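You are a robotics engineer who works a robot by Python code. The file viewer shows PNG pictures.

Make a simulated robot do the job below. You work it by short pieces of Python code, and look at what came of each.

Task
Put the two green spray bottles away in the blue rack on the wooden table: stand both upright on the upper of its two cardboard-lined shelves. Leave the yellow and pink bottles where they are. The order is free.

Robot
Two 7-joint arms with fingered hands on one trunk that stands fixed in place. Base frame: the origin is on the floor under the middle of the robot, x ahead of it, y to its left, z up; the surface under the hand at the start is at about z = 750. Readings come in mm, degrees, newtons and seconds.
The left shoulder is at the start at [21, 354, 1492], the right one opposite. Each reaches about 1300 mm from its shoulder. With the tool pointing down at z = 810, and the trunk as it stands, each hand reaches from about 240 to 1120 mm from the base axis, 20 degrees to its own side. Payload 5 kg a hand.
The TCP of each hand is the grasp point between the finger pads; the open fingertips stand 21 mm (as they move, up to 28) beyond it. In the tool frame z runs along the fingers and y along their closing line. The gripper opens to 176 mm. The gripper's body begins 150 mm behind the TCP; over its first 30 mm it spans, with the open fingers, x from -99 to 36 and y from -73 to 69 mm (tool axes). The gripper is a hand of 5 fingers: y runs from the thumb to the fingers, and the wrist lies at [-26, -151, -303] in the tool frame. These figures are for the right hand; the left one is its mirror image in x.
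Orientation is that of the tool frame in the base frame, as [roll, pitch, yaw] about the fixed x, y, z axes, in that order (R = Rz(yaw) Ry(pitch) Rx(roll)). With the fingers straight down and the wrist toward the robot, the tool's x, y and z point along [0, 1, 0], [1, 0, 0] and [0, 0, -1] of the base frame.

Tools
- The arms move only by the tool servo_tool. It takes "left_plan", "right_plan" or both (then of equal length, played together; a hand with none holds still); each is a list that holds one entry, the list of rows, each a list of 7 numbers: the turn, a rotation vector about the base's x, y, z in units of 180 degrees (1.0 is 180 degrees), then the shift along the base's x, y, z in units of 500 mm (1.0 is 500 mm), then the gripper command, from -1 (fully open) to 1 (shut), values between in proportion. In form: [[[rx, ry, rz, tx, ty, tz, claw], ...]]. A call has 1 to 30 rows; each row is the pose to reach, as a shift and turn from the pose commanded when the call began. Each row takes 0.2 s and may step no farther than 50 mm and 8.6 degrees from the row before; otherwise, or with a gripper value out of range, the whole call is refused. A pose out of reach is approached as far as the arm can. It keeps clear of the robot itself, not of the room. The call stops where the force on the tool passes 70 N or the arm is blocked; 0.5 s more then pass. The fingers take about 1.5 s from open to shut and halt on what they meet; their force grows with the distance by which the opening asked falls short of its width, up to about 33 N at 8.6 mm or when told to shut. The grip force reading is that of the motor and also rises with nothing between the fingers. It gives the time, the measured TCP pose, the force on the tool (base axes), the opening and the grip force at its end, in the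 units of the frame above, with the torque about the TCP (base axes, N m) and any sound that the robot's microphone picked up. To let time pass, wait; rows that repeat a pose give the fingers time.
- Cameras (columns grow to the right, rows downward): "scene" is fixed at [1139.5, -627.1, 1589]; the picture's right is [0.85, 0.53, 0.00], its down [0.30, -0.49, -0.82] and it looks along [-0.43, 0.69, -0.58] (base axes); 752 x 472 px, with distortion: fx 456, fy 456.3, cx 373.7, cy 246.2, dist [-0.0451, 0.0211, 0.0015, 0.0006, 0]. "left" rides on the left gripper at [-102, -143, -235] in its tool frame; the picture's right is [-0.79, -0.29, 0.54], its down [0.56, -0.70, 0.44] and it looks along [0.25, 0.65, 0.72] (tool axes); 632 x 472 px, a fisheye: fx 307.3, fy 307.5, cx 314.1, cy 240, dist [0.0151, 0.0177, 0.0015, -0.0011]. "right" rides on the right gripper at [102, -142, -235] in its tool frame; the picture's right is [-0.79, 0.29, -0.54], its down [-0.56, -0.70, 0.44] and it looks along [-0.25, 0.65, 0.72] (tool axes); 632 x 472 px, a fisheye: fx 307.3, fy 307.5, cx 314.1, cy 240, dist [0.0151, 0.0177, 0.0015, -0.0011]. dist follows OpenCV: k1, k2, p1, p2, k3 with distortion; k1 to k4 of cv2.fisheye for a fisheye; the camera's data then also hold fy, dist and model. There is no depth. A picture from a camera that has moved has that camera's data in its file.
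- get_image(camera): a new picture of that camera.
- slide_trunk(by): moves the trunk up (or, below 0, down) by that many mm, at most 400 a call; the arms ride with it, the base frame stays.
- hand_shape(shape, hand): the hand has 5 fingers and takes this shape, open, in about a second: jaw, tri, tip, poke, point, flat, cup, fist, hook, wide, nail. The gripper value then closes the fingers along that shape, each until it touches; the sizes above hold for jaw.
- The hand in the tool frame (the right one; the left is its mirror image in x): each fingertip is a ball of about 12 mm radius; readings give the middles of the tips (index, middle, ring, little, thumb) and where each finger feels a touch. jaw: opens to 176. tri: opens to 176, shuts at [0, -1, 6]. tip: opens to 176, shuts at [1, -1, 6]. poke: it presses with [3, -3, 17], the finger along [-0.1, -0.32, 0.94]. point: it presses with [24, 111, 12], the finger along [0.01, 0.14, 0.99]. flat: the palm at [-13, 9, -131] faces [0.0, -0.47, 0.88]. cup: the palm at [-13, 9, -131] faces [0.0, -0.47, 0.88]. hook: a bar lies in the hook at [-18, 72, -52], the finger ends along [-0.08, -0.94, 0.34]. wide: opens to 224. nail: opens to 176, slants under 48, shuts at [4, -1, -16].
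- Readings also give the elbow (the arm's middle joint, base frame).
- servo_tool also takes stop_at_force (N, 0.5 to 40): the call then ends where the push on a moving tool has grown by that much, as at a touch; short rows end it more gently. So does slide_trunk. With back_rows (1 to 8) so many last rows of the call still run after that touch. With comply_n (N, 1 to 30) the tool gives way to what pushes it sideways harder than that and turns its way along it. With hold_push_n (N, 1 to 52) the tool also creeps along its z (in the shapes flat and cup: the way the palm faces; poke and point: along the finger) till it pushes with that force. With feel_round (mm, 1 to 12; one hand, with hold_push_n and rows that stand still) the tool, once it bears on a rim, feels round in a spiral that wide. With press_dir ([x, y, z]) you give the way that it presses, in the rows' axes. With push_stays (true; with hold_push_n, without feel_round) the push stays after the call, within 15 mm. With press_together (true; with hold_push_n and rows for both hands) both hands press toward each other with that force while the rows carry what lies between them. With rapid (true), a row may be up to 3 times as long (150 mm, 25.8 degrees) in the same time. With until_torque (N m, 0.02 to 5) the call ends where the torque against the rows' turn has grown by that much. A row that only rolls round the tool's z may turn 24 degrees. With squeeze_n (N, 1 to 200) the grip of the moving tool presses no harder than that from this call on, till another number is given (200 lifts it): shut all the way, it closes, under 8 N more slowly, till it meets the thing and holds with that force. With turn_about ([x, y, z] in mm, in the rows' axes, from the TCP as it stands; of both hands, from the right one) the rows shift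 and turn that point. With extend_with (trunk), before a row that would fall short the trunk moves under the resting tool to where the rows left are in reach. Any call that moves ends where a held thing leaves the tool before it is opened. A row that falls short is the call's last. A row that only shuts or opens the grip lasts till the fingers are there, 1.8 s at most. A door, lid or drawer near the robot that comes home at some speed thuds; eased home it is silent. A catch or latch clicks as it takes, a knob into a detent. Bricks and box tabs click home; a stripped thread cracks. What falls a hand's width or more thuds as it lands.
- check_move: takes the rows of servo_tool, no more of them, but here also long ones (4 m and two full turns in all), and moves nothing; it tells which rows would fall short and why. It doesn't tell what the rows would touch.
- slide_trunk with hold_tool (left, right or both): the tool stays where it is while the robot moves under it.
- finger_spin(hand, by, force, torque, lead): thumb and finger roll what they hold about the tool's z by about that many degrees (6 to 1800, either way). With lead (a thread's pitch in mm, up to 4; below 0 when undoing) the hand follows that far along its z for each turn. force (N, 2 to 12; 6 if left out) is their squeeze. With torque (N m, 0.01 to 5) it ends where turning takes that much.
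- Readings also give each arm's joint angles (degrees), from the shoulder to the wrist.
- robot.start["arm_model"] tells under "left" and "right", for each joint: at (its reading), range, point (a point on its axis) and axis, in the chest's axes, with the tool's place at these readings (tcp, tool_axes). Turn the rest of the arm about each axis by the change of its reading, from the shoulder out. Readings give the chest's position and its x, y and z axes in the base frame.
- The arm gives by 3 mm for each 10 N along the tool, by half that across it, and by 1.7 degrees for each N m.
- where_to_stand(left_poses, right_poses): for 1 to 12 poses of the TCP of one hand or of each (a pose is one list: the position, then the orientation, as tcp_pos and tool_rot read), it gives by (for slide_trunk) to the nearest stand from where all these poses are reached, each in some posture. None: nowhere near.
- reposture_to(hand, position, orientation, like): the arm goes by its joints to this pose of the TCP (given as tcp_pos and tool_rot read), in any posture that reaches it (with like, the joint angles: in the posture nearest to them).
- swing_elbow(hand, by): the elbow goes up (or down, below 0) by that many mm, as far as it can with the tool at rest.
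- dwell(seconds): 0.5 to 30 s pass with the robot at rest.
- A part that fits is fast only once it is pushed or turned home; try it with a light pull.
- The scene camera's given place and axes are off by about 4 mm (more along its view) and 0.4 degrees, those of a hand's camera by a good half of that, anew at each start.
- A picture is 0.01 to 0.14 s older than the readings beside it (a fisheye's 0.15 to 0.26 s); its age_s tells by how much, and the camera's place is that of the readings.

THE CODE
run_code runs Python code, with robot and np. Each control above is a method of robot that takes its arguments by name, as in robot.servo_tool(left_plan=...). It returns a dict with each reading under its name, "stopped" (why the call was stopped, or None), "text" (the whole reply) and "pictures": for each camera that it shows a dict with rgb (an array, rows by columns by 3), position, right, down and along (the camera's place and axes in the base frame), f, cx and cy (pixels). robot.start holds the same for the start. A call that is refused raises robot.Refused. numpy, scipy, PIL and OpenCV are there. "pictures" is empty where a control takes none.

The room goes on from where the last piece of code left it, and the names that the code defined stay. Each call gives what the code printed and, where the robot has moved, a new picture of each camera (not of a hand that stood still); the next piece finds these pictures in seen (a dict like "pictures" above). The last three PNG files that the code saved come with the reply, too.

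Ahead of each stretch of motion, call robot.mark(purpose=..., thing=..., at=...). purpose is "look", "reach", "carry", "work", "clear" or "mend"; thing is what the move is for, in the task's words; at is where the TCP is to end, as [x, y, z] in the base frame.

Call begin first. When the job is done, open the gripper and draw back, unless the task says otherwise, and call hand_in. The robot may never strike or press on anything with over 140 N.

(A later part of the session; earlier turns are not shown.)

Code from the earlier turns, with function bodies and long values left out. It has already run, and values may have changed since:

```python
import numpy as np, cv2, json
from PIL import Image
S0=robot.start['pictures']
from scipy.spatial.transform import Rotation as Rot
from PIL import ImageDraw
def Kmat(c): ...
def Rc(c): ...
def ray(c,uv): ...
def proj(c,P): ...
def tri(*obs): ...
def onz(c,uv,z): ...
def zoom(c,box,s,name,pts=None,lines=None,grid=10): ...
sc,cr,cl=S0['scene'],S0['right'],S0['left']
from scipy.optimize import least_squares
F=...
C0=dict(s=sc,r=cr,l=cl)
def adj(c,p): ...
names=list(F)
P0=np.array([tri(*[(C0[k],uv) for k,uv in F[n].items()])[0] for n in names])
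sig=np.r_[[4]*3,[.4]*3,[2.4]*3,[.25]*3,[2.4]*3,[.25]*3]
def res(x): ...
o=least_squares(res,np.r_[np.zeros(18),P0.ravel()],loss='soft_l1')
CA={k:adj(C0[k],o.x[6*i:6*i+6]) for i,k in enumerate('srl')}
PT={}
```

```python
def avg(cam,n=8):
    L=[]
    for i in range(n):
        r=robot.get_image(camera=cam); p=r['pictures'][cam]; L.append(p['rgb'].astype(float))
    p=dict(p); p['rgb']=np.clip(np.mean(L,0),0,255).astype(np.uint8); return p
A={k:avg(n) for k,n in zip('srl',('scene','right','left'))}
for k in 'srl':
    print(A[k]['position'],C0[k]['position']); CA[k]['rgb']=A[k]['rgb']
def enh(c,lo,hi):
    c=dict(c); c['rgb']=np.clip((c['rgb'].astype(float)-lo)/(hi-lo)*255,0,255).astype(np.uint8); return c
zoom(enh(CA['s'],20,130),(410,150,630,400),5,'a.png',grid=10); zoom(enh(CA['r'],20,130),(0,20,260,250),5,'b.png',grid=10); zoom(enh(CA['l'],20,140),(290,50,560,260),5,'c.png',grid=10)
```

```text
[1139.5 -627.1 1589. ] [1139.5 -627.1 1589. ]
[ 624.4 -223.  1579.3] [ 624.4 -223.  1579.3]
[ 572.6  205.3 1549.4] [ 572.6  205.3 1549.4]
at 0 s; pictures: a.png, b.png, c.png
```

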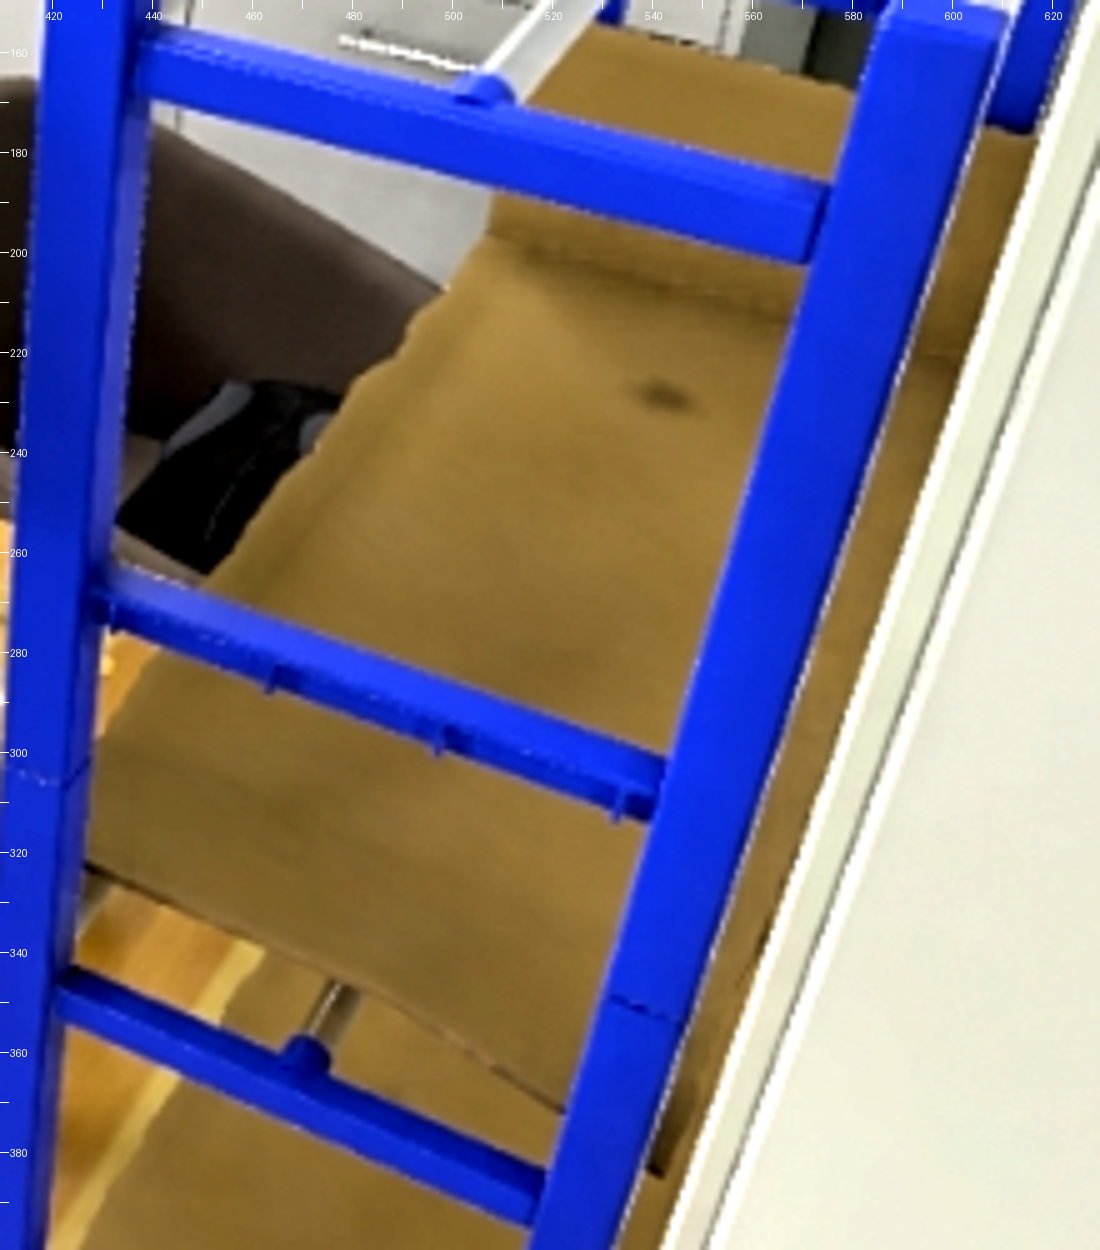

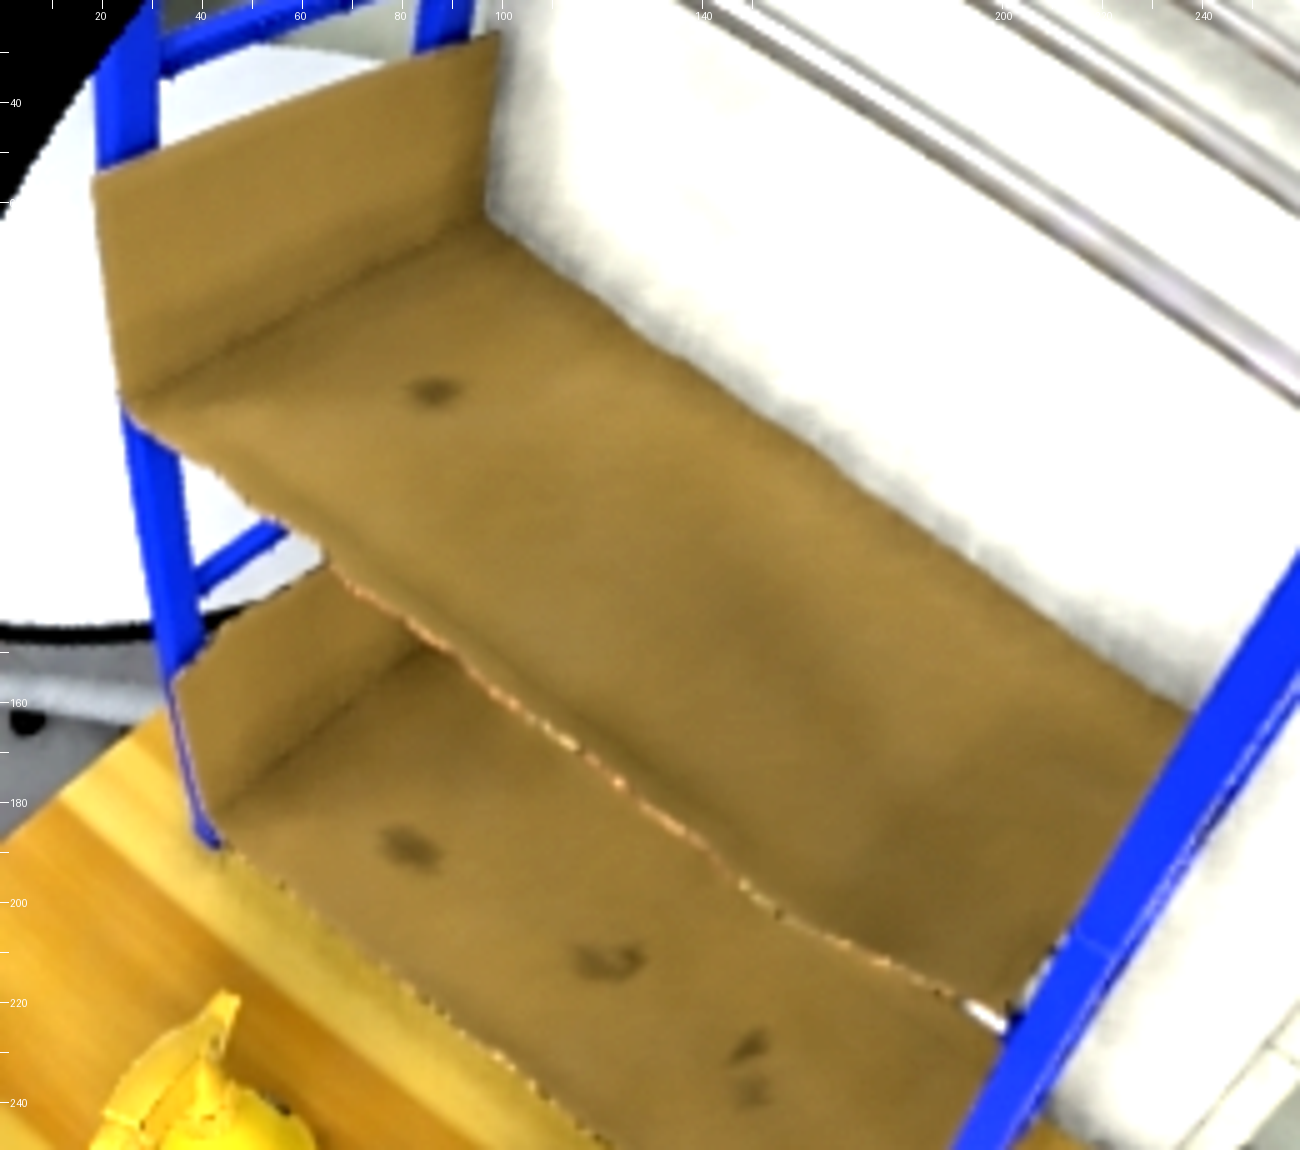

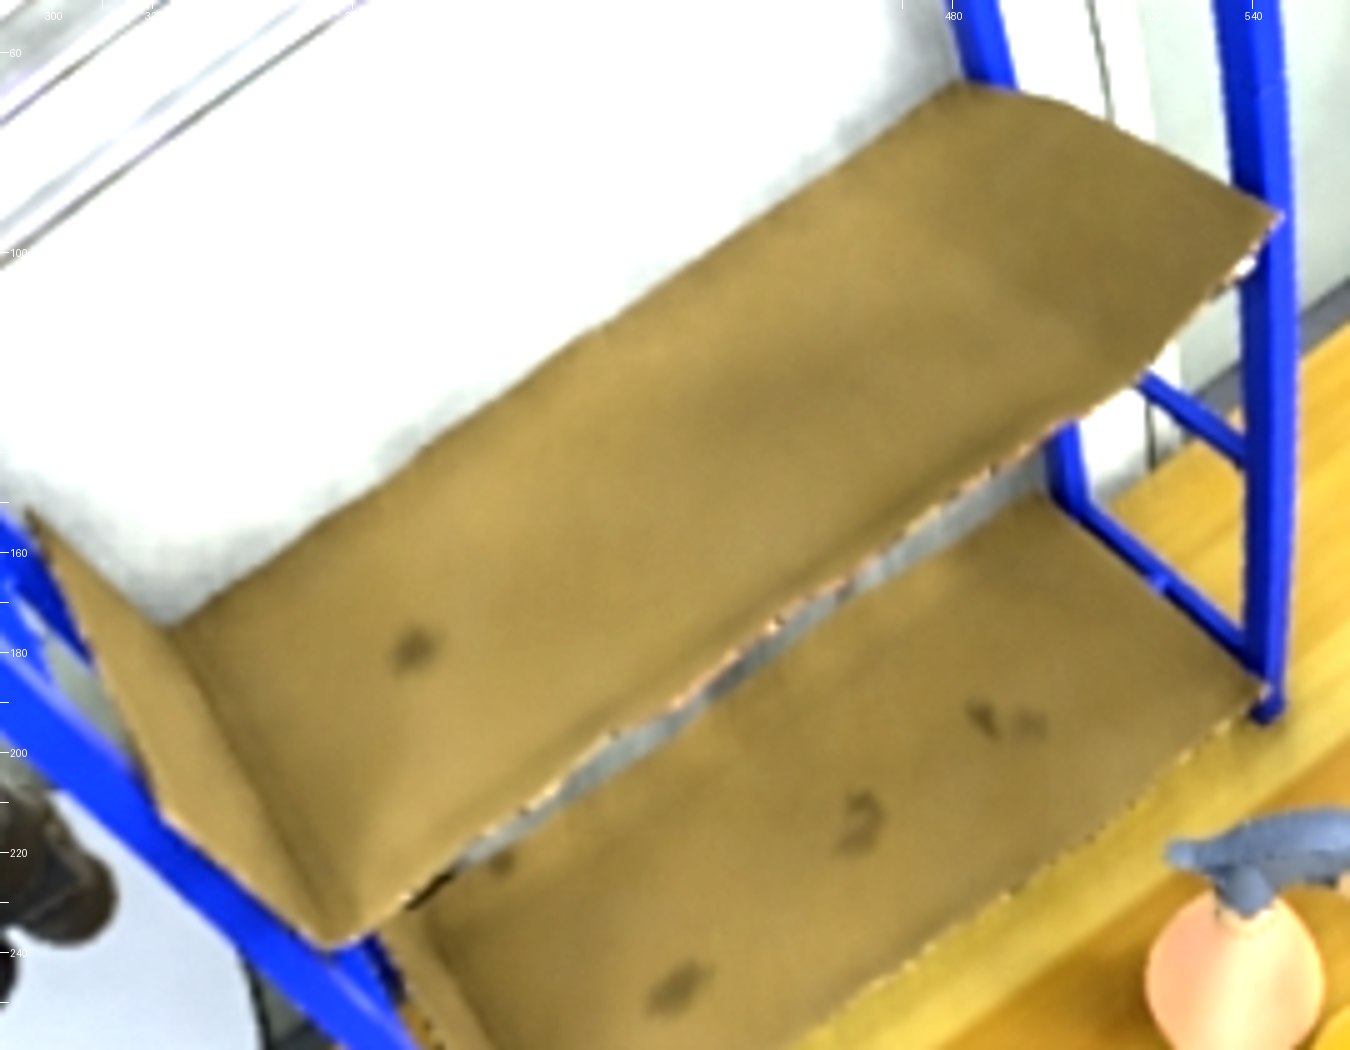

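```python
s_,r_,l_=CA['s'],CA['r'],CA['l']
print('front edge left cam @1098',[list(onz(l_,p,1098)[:2]) for p in [(355.5,238.5),(380,223),(412,196),(446,174),(488,143),(505,133),(519,123),(532,108),(545.5,92.5)]])
print('front edge right cam @1098',[list(onz(r_,p,1098)[:2]) for p in [(24.5,102),(43,114),(66,133),(100,158),(123,176),(148,196),(160,204),(176,212),(195,221)]])
print('front edge scene @1098',[list(onz(s_,p,1098)[:2]) for p in [(507,196),(499,208),(481,226),(472,241),(452,264),(441,280),(429,297)]])
print('back edge left cam',[list(onz(l_,p,1098)[:2]) for p in [(324,174),(367,144),(410,115),(452,87),(480,66)]])
print('right end scene',[list(onz(s_,p,1098)[:2]) for p in [(427,322),(460,338),(482,348),(509,364),(522,372),(541,384.5)]])
print('right end left',[list(onz(l_,p,1098)[:2]) for p in [(545.5,92.5),(520,79),(501,70),(480,66)]])
print('BR corner',tri((s_,(541,384.5)),(l_,(480.5,66))))
# bars
print('top front bar R end',tri((r_,(273.5,105.5)),(s_,(440,144))))
print('top mid bar R end',tri((r_,(292,83)),(s_,(507,167))))
print('top front bar L end',tri((l_,(244.5,135)),(s_,(545,66))))
print('top mid bar L end',tri((l_,(239,112)),(s_,(591,70.5))))
# silhouette model of bottle
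prof=np.array([(0,30),(10,37),(20,42),(35,45.5),(45,45),(60,41),(80,32),(100,22),(112,15),(130,15),(133,12),(155,11)])
def rings(cx,cy,prof,z0=750):
    t=np.linspace(0,2*np.pi,49)
    return [np.c_[cx+r*np.cos(t),cy+r*np.sin(t),np.full_like(t,z0+h)] for h,r in prof]
zoom(s_,(250,340,330,450),10,'a.png',lines=rings(698.5,-250,prof))
zoom(s_,(250,340,330,450),10,'b.png')
zoom(r_,(0,280,180,400),7,'c.png',lines=rings(698.5,-250,prof[[0,3,4,8,9]])+rings(655,45.5,prof[[0,3,4,8,9]]))
```

```text
front edge left cam @1098 [[np.float64(921.4), np.float64(290.1)], [np.float64(918.3), np.float64(235.9)], [np.float64(926.6), np.float64(158.8)], [np.float64(922.3), np.float64(83.2)], [np.float64(923.3), np.float64(-20.5)], [np.float64(918.6), np.float64(-60.7)], [np.float64(918.0), np.float64(-98.4)], [np.float64(928.3), np.float64(-146.9)], [np.float64(939.4), np.float64(-201.5)]]
front edge right cam @1098 [[np.float64(919.1), np.float64(287.7)], [np.float64(924.4), np.float64(228.0)], [np.float64(922.9), np.float64(150.8)], [np.float64(925.0), np.float64(54.2)], [np.float64(923.7), np.float64(-7.6)], [np.float64(920.8), np.float64(-71.5)], [np.float64(921.9), np.float64(-98.9)], [np.float64(927.7), np.float64(-131.8)], [np.float64(935.4), np.float64(-170.1)]]
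front edge scene @1098 [[np.float64(919.9), np.float64(294.0)], [np.float64(922.4), np.float64(233.0)], [np.float64(915.6), np.float64(144.6)], [np.float64(920.3), np.float64(84.9)], [np.float64(917.3), np.float64(-2.0)], [np.float64(919.7), np.float64(-53.1)], [np.float64(921.6), np.float64(-102.9)]]
back edge left cam [[np.float64(1128.7), np.float64(282.3)], [np.float64(1123.1), np.float64(161.2)], [np.float64(1117.7), np.float64(41.3)], [np.float64(1114.1), np.float64(-82.1)], [np.float64(1120.2), np.float64(-178.2)]]
right end scene [[np.float64(944.3), np.float64(-155.8)], [np.float64(1000.0), np.float64(-160.2)], [np.float64(1034.4), np.float64(-161.7)], [np.float64(1076.8), np.float64(-170.0)], [np.float64(1096.3), np.float64(-174.2)], [np.float64(1124.0), np.float64(-181.5)]]
right end left [[np.float64(939.4), np.float64(-201.5)], [np.float64(1010.4), np.float64(-199.4)], [np.float64(1067.5), np.float64(-196.8)], [np.float64(1120.2), np.float64(-178.2)]]
BR corner (array([1123.1, -180.6, 1095.9]), [1.1, 1.1])
top front bar R end (array([ 948.3, -182. , 1387.8]), [6.0, 6.0])
top mid bar R end (array([1027.6, -178.4, 1382.5]), [1.1, 1.1])
top front bar L end (array([ 945.7,  298.7, 1381.2]), [1.0, 1.0])
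top mid bar L end (array([1026.8,  298.3, 1383. ]), [0.3, 0.3])
at 0 s; pictures: a.png, b.png, c.png
```

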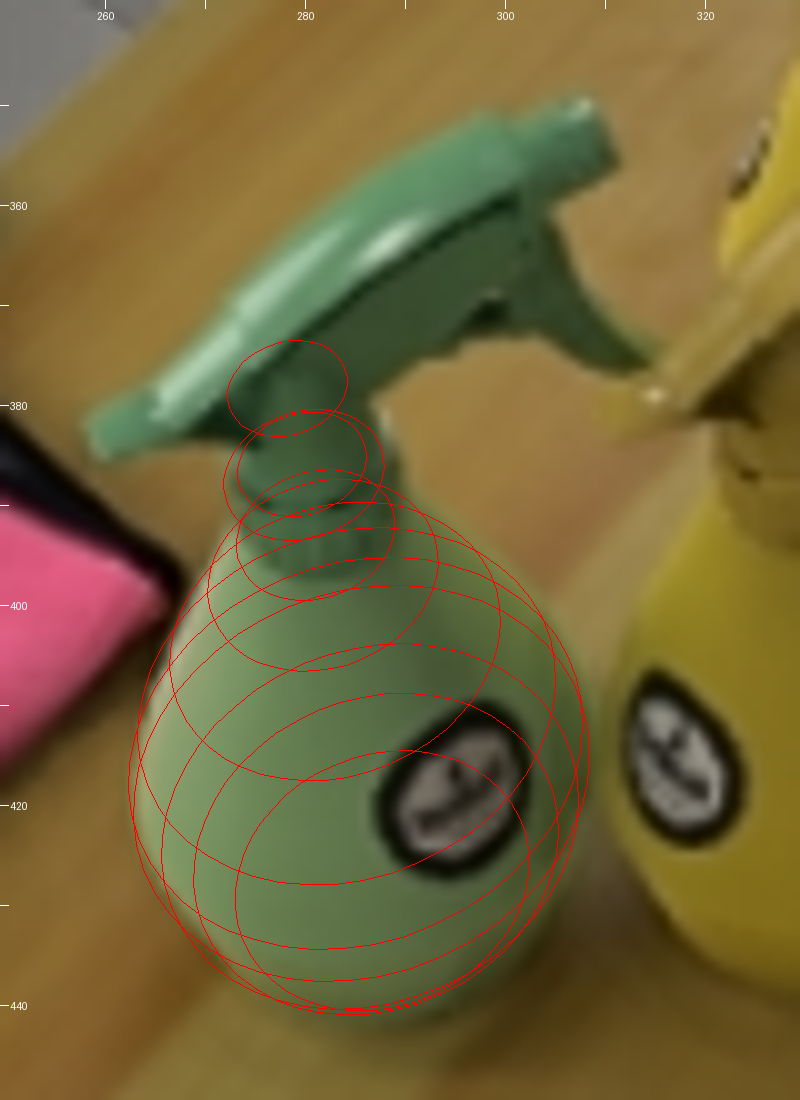

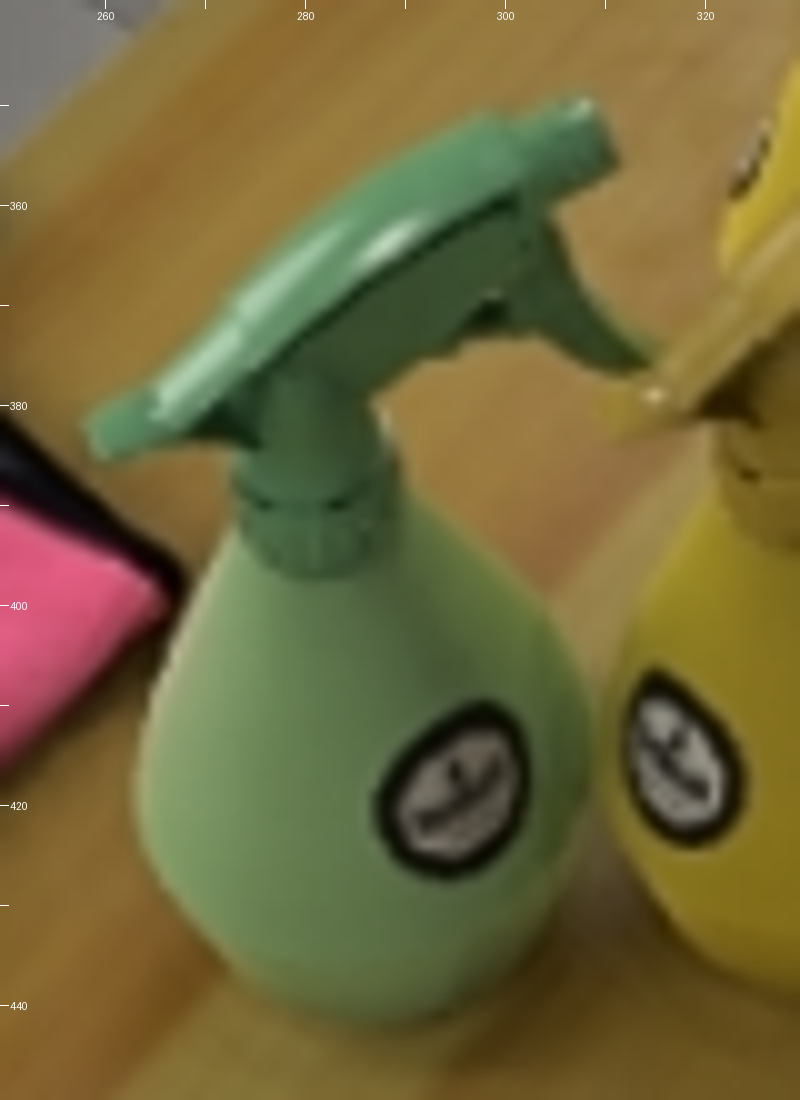

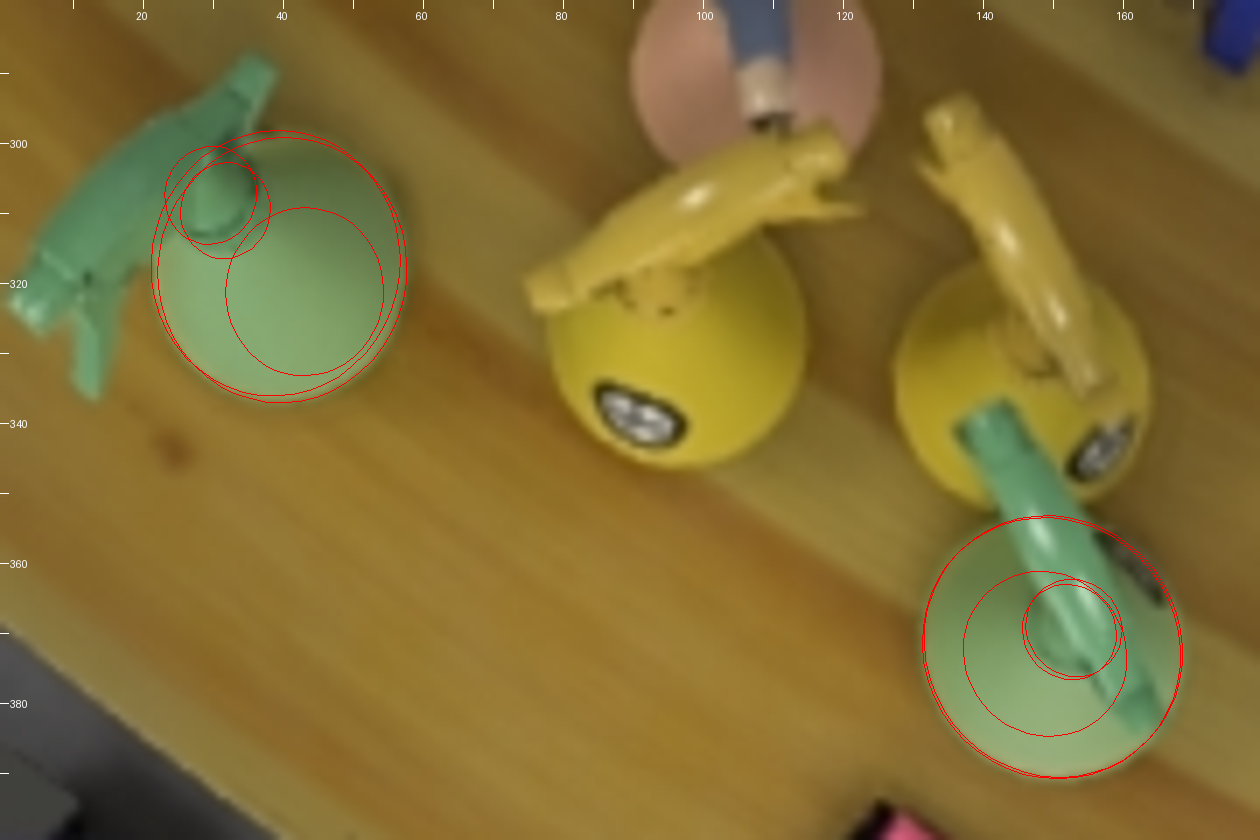

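```python
from scipy.spatial.transform import Slerp
from scipy.interpolate import PchipInterpolator, CubicSpline
np.set_printoptions(suppress=True,precision=1,linewidth=160)
def Rside(hand,phi,pitch,roll=0):
    p,t=np.radians(phi),np.radians(pitch)
    z=np.array([np.cos(p)*np.cos(t),np.sin(p)*np.cos(t),-np.sin(t)])
    y=np.array([np.sin(p),-np.cos(p),0.])*(1 if hand=='right' else -1)
    R=np.c_[np.cross(y,z),y,z]
    return Rot.from_matrix(R)*Rot.from_euler('z',roll,degrees=True)
def dirh(phi): return np.array([np.cos(np.radians(phi)),np.sin(np.radians(phi)),0.])
def gw(w): return float(np.clip(1-2*w/176,-1,1))
ST=dict(robot.start)
def pose(hand,r=None):
    r=r or ST
    return np.array(r[hand+'_tcp_pos'],float),Rot.from_euler('xyz',r[hand+'_tool_rot'],degrees=True)
def mkrows(base,poses):
    p0,R0=base
    return [[*map(float,(R*R0.inv()).as_rotvec()/np.pi),*map(float,(np.array(p)-p0)/500),float(g)] for p,R,g in poses]
def path(way,vmax=42,wmax=7.0,n=None,ease=(1,1)):
    """smooth path through (pos,Rot,grip) waypoints; the first is the start"""
    P=np.array([w[0] for w in way],float); R0=way[0][1]
    RV=np.array([(w[1]*R0.inv()).as_rotvec() for w in way]); G=np.array([w[2] for w in way],float)
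    d=[max(np.linalg.norm(P[i+1]-P[i])/vmax,np.degrees((way[i+1][1]*way[i][1].inv()).magnitude())/wmax,1e-3) for i in range(len(way)-1)]
    s=np.r_[0,np.cumsum(d)]
    f=PchipInterpolator(s,np.c_[P,RV,G])
    ss=np.linspace(0,s[-1],600); X=f(ss)
    c=np.r_[0,np.cumsum(np.maximum(np.linalg.norm(np.diff(X[:,:3],axis=0),axis=1)/vmax,np.degrees(np.linalg.norm(np.diff(X[:,3:6],axis=0),axis=1))/wmax)+1e-9)]
    def speeds(n):
        v=np.ones(n); k=np.arange(n)
        if ease[0]: v=np.minimum(v,(k+.8)/3.2)
        if ease[1]: v=np.minimum(v,(n-1-k+.6)/3.4)
        return v
    if n is None:
        n=2
        while speeds(n).sum()<c[-1]: n+=1
    v=speeds(n); u=np.cumsum(v)/v.sum()*c[-1]
    X=f(np.interp(u,c,ss))
    return [(x[:3],Rot.from_rotvec(x[3:6])*R0,x[6]) for x in X]
def show(r,hand):
    for k in ('tcp_pos','tool_rot','contact_force','torque','width','finger_force','fingertips','joint angles','elbow'):
        print(k,r.get(hand+'_'+k))
    print('stopped',r['stopped'],'t',r['time_s'],[ (k,r[k]) for k in r if 'touch' in k or 'sound' in k or 'mean' in k])
G1=np.array([655.3,45.6,912]); G2=np.array([699,-249.5,912])
def p6(p,R): return [*map(float,p),*map(float,R.as_euler('xyz',degrees=True))]
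RG2=Rside('right',59,10); RP2=Rside('right',20,10)
RG1=Rside('left',-3,10); RP1=Rside('left',-8,10)
print(robot.where_to_stand(right_poses=[p6(G2-110*dirh(59),RG2),p6(G2,RG2),p6([810,-90,1285],RP2),p6([1020,-15,1262],RP2)],
   left_poses=[p6(G1-150*dirh(-3),RG1),p6(G1,RG1),p6([810,160,1285],RP1),p6([1020,140,1262],RP1)])['text'])
b=pose('right')
way=[(b[0],b[1],-1),(G2-115*dirh(59)+[0,0,25],RG2,gw(90)),(G2,RG2,gw(90)),(G2+[-15,-15,230],RG2,0),([810,-90,1285],RP2,0),([1020,-15,1262],RP2,0)]
print(robot.check_move(right_plan=[mkrows(b,way[1:])])['text'])
b=pose('left')
way=[(b[0],b[1],-1),(G1-150*dirh(-3)+[0,0,25],RG1,gw(90)),(G1,RG1,gw(90)),(G1+[0,0,230],RG1,0),([810,160,1285],RP1,0),([1020,140,1262],RP1,0)]
print(robot.check_move(left_plan=[mkrows(b,way[1:])])['text'])
```

```text
by: -100.0
every row is in reach
right fingertips at the last pose, as now bent (base frame): [[1059.0, -107.0, 1273.0], [1055.0, -108.0, 1243.0], [1044.0, -113.0, 1216.0], [1009.0, -123.0, 1195.0], [987.0, 81.0, 1263.0]]
left hand would fall short: row 1, 2 (row 1: joint 7 at its end (1 is at the shoulder); short by 6.0 mm and 1.0 degrees; another posture of the arm reaches the last pose; with extend_with the robot looks for a place from which the rows are in reach)
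left fingertips at the last pose, as now bent (base frame): [[1038.0, 238.0, 1272.0], [1034.0, 239.0, 1243.0], [1023.0, 242.0, 1215.0], [986.0, 244.0, 1194.0], [1007.0, 40.0, 1262.0]]
at 0 s; pictures: scene
```

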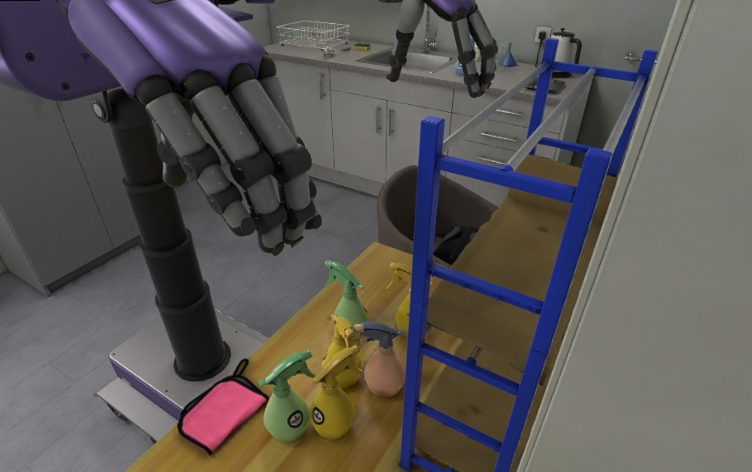

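```python
AM=robot.start['arm_model']
def fk(hand,q,r=None):
    r=r or ST; m=AM[hand]; R=np.eye(3); t=np.zeros(3); pts=[]
    for i in range(7):
        a=np.array(m['axis'][i]); p=np.array(m['point'][i]); pts.append(R@p+t)
        Ri=Rot.from_rotvec(a/np.linalg.norm(a)*np.radians(q[i]-m['at'][i])).as_matrix()
        t=R@(p-Ri@p)+t; R=R@Ri
    Ch=np.array(r['chest axes']).T; c=np.array(r['chest position'])
    T=Ch@R@np.array(m['tool_axes']).T
    return Ch@(R@np.array(m['tcp'])+t)+c, Rot.from_matrix(T), np.array(pts)@Ch.T+c
for h in('left','right'):
    p,R,pts=fk(h,AM[h]['at']); print(h,p,R.as_euler('xyz',degrees=True),pts[3],pose(h)[0])
def ikstep(hand,q,p,R,r=None,lim=True,w=1e-2,qref=None):
    rg=np.array(AM[hand]['range']); qref=np.array(q if qref is None else qref)
    def f(x):
        pp,RR,_=fk(hand,x,r); return np.r_[pp-p,300*(RR*R.inv()).as_rotvec(),w*(x-qref)]
    o=least_squares(f,np.clip(q,rg[:,0]+.01,rg[:,1]-.01) if lim else q,bounds=(rg[:,0],rg[:,1]) if lim else (-np.inf,np.inf))
    return o.x,np.linalg.norm(o.fun[:6])
def sim(hand,ps,q=None,every=3,lim=True):
    q=np.array(ST[hand+'_joint angles'] if q is None else q,float)
    for i,(p,R,g) in enumerate(ps):
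        q,e=ikstep(hand,q,p,R,lim=lim)
        if i%every==0 or i==len(ps)-1:
            pts=fk(hand,q)[2]; print(i,np.array(p),'q',q.round(0),'e %.1f'%e,'elb',pts[3].round(0),'wr',pts[5].round(0))
    return q
b=pose('right')
way=[(b[0],b[1],-1),(G2-115*dirh(59)+[0,0,25],RG2,gw(90)),(G2,RG2,gw(90)),(G2+[-15,-15,230],RG2,0),([810,-90,1285],RP2,0),([1020,-15,1262],RP2,0)]
sim('right',path(way))
b=pose('left')
way=[(b[0],b[1],-1),(G1-150*dirh(-3)+[0,0,25],RG1,gw(90)),(G1,RG1,gw(90)),(G1+[0,0,230],RG1,0),([810,160,1285],RP1,0),([1020,140,1262],RP1,0)]
sim('left',path(way),lim=False)
```

```text
left [ 695.3  308.2 1324.7] [179.2  -0.1  90. ] [ 352.4  728.4 1474.6] [ 715.8  308.7 1314.4]
right [ 746.6 -327.1 1354.4] [179.2   0.1  90. ] [ 362.6 -720.4 1493.3] [ 766.4 -326.1 1342.8]
0 [ 762.2 -326.8 1335.6] q [  86.   51.  -68.  111. -117.   88. -123.] e 0.0 elb [ 363. -720. 1483.] wr [ 609. -360. 1636.]
3 [ 724.6 -333.4 1265.5] q [  74.   63.  -65.  122. -121.   71. -110.] e 0.0 elb [ 269. -786. 1437.] wr [ 544. -428. 1537.]
6 [ 686.5 -340.  1178.5] q [  56.   76.  -66.  129. -139.   43.  -87.] e 0.0 elb [ 156. -831. 1418.] wr [ 470. -493. 1390.]
9 [ 658.1 -344.9 1088.5] q [  -3.   67.  -22.  126. -164.   25.  -71.] e 0.0 elb [  44. -809. 1283.] wr [ 408. -530. 1222.]
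12 [ 641.3 -347.8  985.1] q [ -18.   43.  -12.  112. -164.    2.  -80.] e 0.0 elb [ -61. -693. 1132.] wr [ 362. -534. 1033.]
15 [ 676.5 -287.   917.9] q [ -11.   32.  -18.  101. -164.   -3.  -86.] e 0.0 elb [ -31. -613. 1066.] wr [ 391. -469.  945.]
18 [ 692.7 -255.8  990.5] q [ -10.   31.  -16.  109. -163.    7.  -87.] e 0.0 elb [ -23. -600. 1058.] wr [ 408. -438. 1017.]
21 [ 684.8 -263.7 1113.2] q [ -10.   34.  -10.  123. -161.   20.  -84.] e 0.0 elb [ -20. -628. 1075.] wr [ 400. -445. 1140.]
24 [ 708.3 -220.9 1212.9] q [  -6.  -10.    3.  134. -164.   49. -119.] e 0.0 elb [   5. -271.  999.] wr [ 392. -340. 1243.]
27 [ 758.7 -143.9 1266.1] q [  -4.  -23.    2.  126. -164.   32. -132.] e 96.8 elb [  20. -160. 1031.] wr [ 432. -263. 1213.]
30 [ 849.2  -67.1 1284.7] q [   5.  -23.   -1.  108. -164.   16. -133.] e 153.1 elb [  95. -159. 1037.] wr [ 534. -195. 1178.]
33 [ 964.4  -26.  1274.2] q [  19.  -23.    2.   88. -164.    9. -134.] e 155.7 elb [ 206. -161. 1070.] wr [ 658. -155. 1167.]
36 [1020.  -15. 1262.] q [  27.  -23.    5.   76. -164.    4. -134.] e 150.8 elb [ 259. -162. 1096.] wr [ 716. -137. 1159.]
0 [ 710.5  305.  1309.4] q [ 83.  52. -67. 120.  61. -91.  64.] e 0.0 elb [ 356.  725. 1466.] wr [ 554.  333. 1609.]
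3 [ 661.8  269.1 1260.2] q [ 75.  55. -68. 135.  45. -91.  88.] e 0.0 elb [ 329.  742. 1421.] wr [ 454.  310. 1525.]
6 [ 609.6  224.9 1199.4] q [  61.   50.  -75.  147.   15. -101.  115.] e 0.0 elb [ 329.  715. 1334.] wr [ 347.  260. 1411.]
9 [ 566.4  180.4 1137.6] q [  48.   39.  -88.  145.  -19. -115.  133.] e 0.0 elb [ 327.  639. 1218.] wr [ 263.  187. 1290.]
12 [ 532.9  135.2 1073.3] q [  37.   27.  -97.  132.  -43. -124.  149.] e 0.0 elb [ 297.  546. 1122.] wr [ 210.   95. 1168.]
15 [ 510.7   87.3 1001.1] q [  28.   15.  -97.  112.  -55. -128.  169.] e 0.0 elb [ 245.  445. 1054.] wr [ 190.  -14. 1047.]
18 [548.9  49.4 924.6] q [  24.    6.  -92.   90.  -54. -122.  186.] e 0.0 elb [ 218.  369. 1032.] wr [239. -85. 951.]
21 [655.3  45.6 929.4] q [  29.    4.  -86.   83.  -48. -114.  187.] e 0.0 elb [ 261.  355. 1053.] wr [345. -89. 956.]
24 [ 655.3   45.6 1054.1] q [  34.    6.  -85.   98.  -49. -122.  174.] e 0.0 elb [ 302.  371. 1078.] wr [ 345.  -89. 1081.]
27 [ 663.5   55.3 1175.9] q [  41.    7.  -83.  109.  -48. -128.  162.] e 0.0 elb [ 351.  377. 1117.] wr [ 352.  -77. 1203.]
30 [ 731.7  122.4 1254.2] q [  47.   15.  -75.  117.  -40. -122.  158.] e 0.0 elb [ 382.  451. 1160.] wr [ 414.    6. 1281.]
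33 [ 840.2  159.9 1284.9] q [  51.   19.  -68.  110.  -31. -110.  158.] e 0.0 elb [ 401.  484. 1194.] wr [ 520.   53. 1312.]
36 [ 963.9  151.1 1274.7] q [ 55.  14. -66.  92. -28. -97. 162.] e 0.0 elb [ 431.  446. 1220.] wr [ 643.   44. 1301.]
39 [1020.  140. 1262.] q [ 57.  11. -65.  81. -27. -91. 164.] e 0.0 elb [ 445.  414. 1233.] wr [ 699.   33. 1289.]
at 0 s; pictures: none, as the robot has not moved
```

```python
b=pose('left')
for pitch in (10,15,20,25):
  for phi in (-3,-10,-15,-20):
    RG=Rside('left',phi,pitch); RP=Rside('left',-15,pitch)
    way=[(G1-120*dirh(phi)+[0,0,45],RG,gw(90)),(G1,RG,gw(90)),(G1+[0,0,230],RG,0),([810,190,1285],RP,0),([1010,140,1262],RP,0)]
    t=robot.check_move(left_plan=[mkrows(b,way)])['text'].split('\n')[0]
    print(pitch,phi,t[:150])
# joint margins over all postures
def postures(hand,p,R,n=60,r=None,seed=0):
    rg=np.array(AM[hand]['range']); rng=np.random.default_rng(seed); out=[]
    for i in range(n):
        q0=rng.uniform(rg[:,0],rg[:,1]); q,e=ikstep(hand,q0,p,R,r,w=1e-3)
        if e<1: out.append((min((q-rg[:,0]).min(),(rg[:,1]-q).min()),q,fk(hand,q,r)[2][3]))
    return sorted(out,key=lambda a:a[2][2])
for m,q,e in postures('left',G1-[20,0,-10],Rside('left',-12,18),50): print(round(m),q.round(0),e.round(0))
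```

```text
10 -3 left hand would fall short: row 2 (row 2: joint 7 at its end (1 is at the shoulder); short by 75.0 mm and 0.0 degrees; another posture of the arm reac
10 -10 left hand would fall short: row 2 (row 2: joint 7 at its end (1 is at the shoulder); short by 33.0 mm and 0.0 degrees; another posture of the arm reac
10 -15 every row is in reach
10 -20 every row is in reach
15 -3 every row is in reach
15 -10 every row is in reach
15 -15 every row is in reach
15 -20 every row is in reach
20 -3 every row is in reach
20 -10 every row is in reach
20 -15 every row is in reach
20 -20 every row is in reach
25 -3 every row is in reach
25 -10 every row is in reach
25 -15 every row is in reach
25 -20 every row is in reach
24 [  0.   1. -54.  95. 106.  82. -18.] [ 43. 334. 993.]
22 [ -2.  -1. -51.  95. 103.  79. -18.] [ 24. 320. 993.]
20 [ -5.  -3. -47.  95. 100.  75. -19.] [ -1. 298. 995.]
12 [ -7.  -5. -44.  95. -83. -71. 160.] [-17. 282. 998.]
6 [  9.   6. -65.  95. -65. -92. 166.] [ 114.  376. 1001.]
9 [-14. -14. -35.  95.  87.  59. -20.] [ -71.  213. 1021.]
0 [  19.   10.  -77.   95.  -55. -102.  172.] [ 191.  404. 1024.]
0 [  19.   10.  -77.   95.  -55. -102.  172.] [ 191.  404. 1024.]
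0 [  19.   10.  -77.   95.  -55. -102.  172.] [ 191.  404. 1024.]
0 [  19.   10.  -77.   95.  -55. -102.  172.] [ 191.  404. 1024.]
6 [-16. -17. -32.  95.  84.  56. -20.] [ -84.  191. 1031.]
7 [ 27.  11. -86.  95. 134. 108.  -3.] [ 247.  413. 1049.]
0 [ -20.  -23.  -26.   95. -103.  -48.  162.] [-104.  144. 1055.]
0 [ -20.  -23.  -26.   95. -103.  -48.  162.] [-104.  144. 1055.]
0 [-20. -23. -26.  95.  77.  48. -18.] [-104.  144. 1055.]
0 [-20. -23. -26.  95.  77.  48. -18.] [-104.  144. 1055.]
0 [-20. -23. -26.  95.  77.  48. -18.] [-104.  144. 1055.]
0 [ 36.  11. -96.  95. 145. 115.   5.] [ 307.  412. 1086.]
0 [ 36.  11. -97.  95. 145. 115.   6.] [ 311.  411. 1088.]
0 [  75.  -13. -145.   95. -145.  115.   60.] [ 477.  219. 1337.]
0 [  75.  -13. -145.   95. -145.  115.   60.] [ 477.  219. 1337.]
0 [  75.  -13. -145.   95. -145.  115.   60.] [ 477.  219. 1337.]
at 0 s; pictures: scene
```

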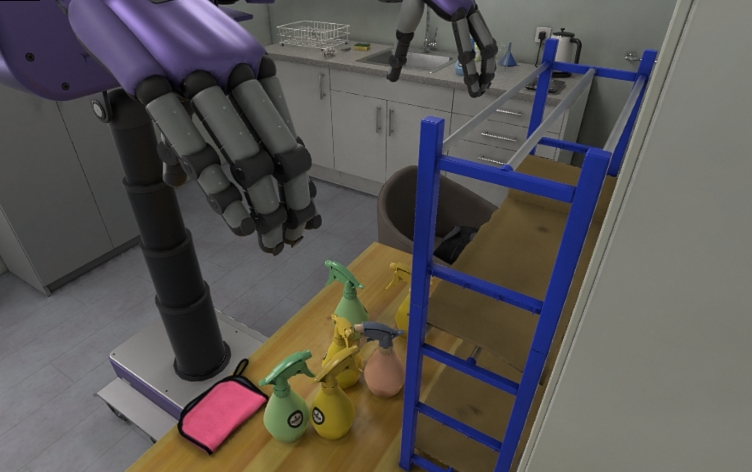

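```python
def go(hand,ps,base=None,check=True,**kw):
    global ST
    base=base or pose(hand)
    rows=mkrows(base,ps)
    if check:
        t=robot.check_move(**{hand+'_plan':[rows]})['text'].split('\n')[0]
        if 'every row is in reach' not in t:
            print('NOT MOVED:',t); return None
    r=robot.servo_tool(**{hand+'_plan':[rows]},**kw)
    ST.update({k:v for k,v in r.items() if k!='pictures'})
    print(r['text']); return r
RG2=Rside('right',59,14)
b=pose('right')
pre2=G2-85*dirh(59)+[0,0,12]
ps=path([(b[0],b[1],-1),(G2-118*dirh(59)+[0,0,110],Slerp([0,1],Rot.concatenate([b[1],RG2]))(0.86),gw(100)),(pre2,RG2,gw(90))],vmax=40,wmax=6.5)
print(len(ps))
robot.mark(purpose='reach',thing='right green spray bottle',at=[float(v) for v in pre2])
r=go('right',ps)
```

```text
17
time_s: 6.4
left_tcp_pos: [715.3, 309.2, 1314.1]
left_tool_rot: [-180.0, -0.1, 90.1]
left_contact_force: [0.0, -0.1, 0.8]
left_torque: [0.01, -0.04, -0.01]
left_width: 175.5
left_finger_force: 0.1
left_shape: jaw
left_fingertips: [[-11.2, 100.7, 6.0], [19.5, 99.9, 7.5], [47.1, 101.4, 0.1], [74.9, 97.7, -32.1], [-0.3, -101.4, 4.1]]
left_joint angles: [84.6, 52.4, -66.0, 121.1, 62.4, -92.7, 62.5]
left_elbow: [353.0, 731.0, 1473.9]
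right_tcp_pos: [653.0, -322.5, 925.6]
right_tool_rot: [-179.7, -76.0, 58.6]
right_contact_force: [-0.1, -0.7, 0.5]
right_torque: [0.0, -0.01, 0.0]
right_width: 89.4
right_finger_force: 0.2
right_shape: jaw
right_fingertips: [[9.7, 56.9, 7.1], [-19.0, 56.1, 6.8], [-47.7, 58.9, -0.1], [-74.3, 61.6, -22.2], [-0.3, -59.5, 5.2]]
right_joint angles: [-17.5, 36.4, -13.2, 107.2, -150.6, 0.1, -98.8]
right_elbow: [-70.6, -643.3, 1094.2]
right joints allow a turn about the tool's z of: [350.0, -120.0]
trunk travel left (down, up): [-650.0, 151.0]
chest position: [21.8, 0.3, 1493.5]
chest axes: [[0.9998, 0.0, -0.0183], [0.0, 1.0, 0.0], [0.0183, 0.0, 0.9998]]
at 6 s; pictures: scene, right
```

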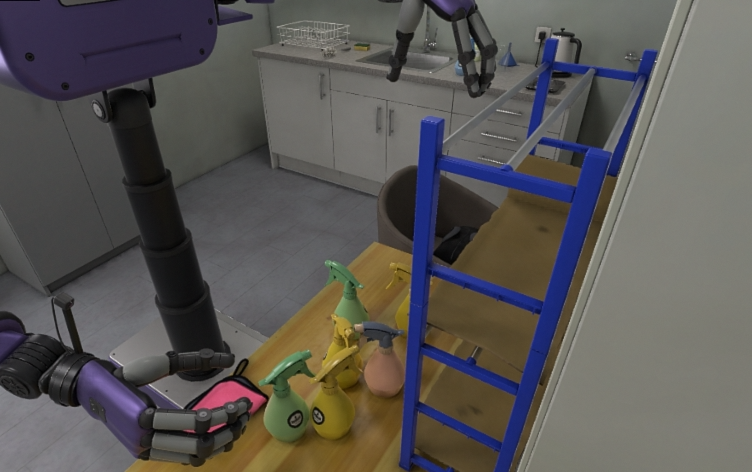

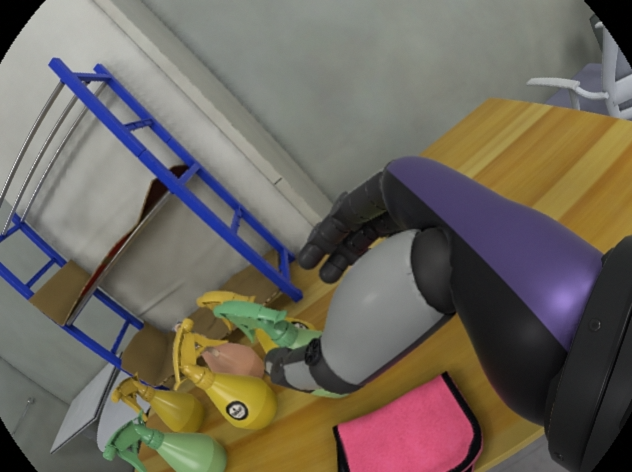

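```python
# carry the mount correction of the hand cameras along
def mount(hand,k):
    p,R=pose(hand,robot.start); i='srl'.index(k); x=o.x[6*i:6*i+6]
    return R.inv().apply(x[:3]),R.inv().apply(x[3:])
MC={'right':mount('right','r'),'left':mount('left','l')}
def cor(c,cam):
    if cam=='scene': return adj(c,o.x[:6])
    R=pose(cam)[1]; return adj(c,np.r_[R.apply(MC[cam][0]),R.apply(MC[cam][1])])
def tips(hand):
    p,R=pose(hand); return R.apply(np.array(ST[hand+'_fingertips']))+p
r1=cor(avg('right',4),'right'); s1=cor(avg('scene',4),'scene')
pts=np.array([PT[n] for n in ('G2noz','G2tail','G2trig','G1noz','G1tail','G1trig','Y1noz','Y2noz','Y2tail','FRfoot')])
prof=np.array([(0,30),(35,45.5),(80,32),(118,15),(136,15),(160,11)])
zoom(r1,(170,250,350,420),6,'a.png',pts=np.r_[pts,tips('right')],lines=rings(699,-249.5,prof[3:]))
zoom(s1,(90,320,340,472),5,'b.png',pts=np.r_[pts,tips('right')])
zoom(enh(r1,0,170),(0,130,230,350),5,'c.png',lines=[np.linspace([922,290,1098],[922,-180,1098],30)])
```

```text
at 6 s; pictures: a.png, b.png, c.png
```

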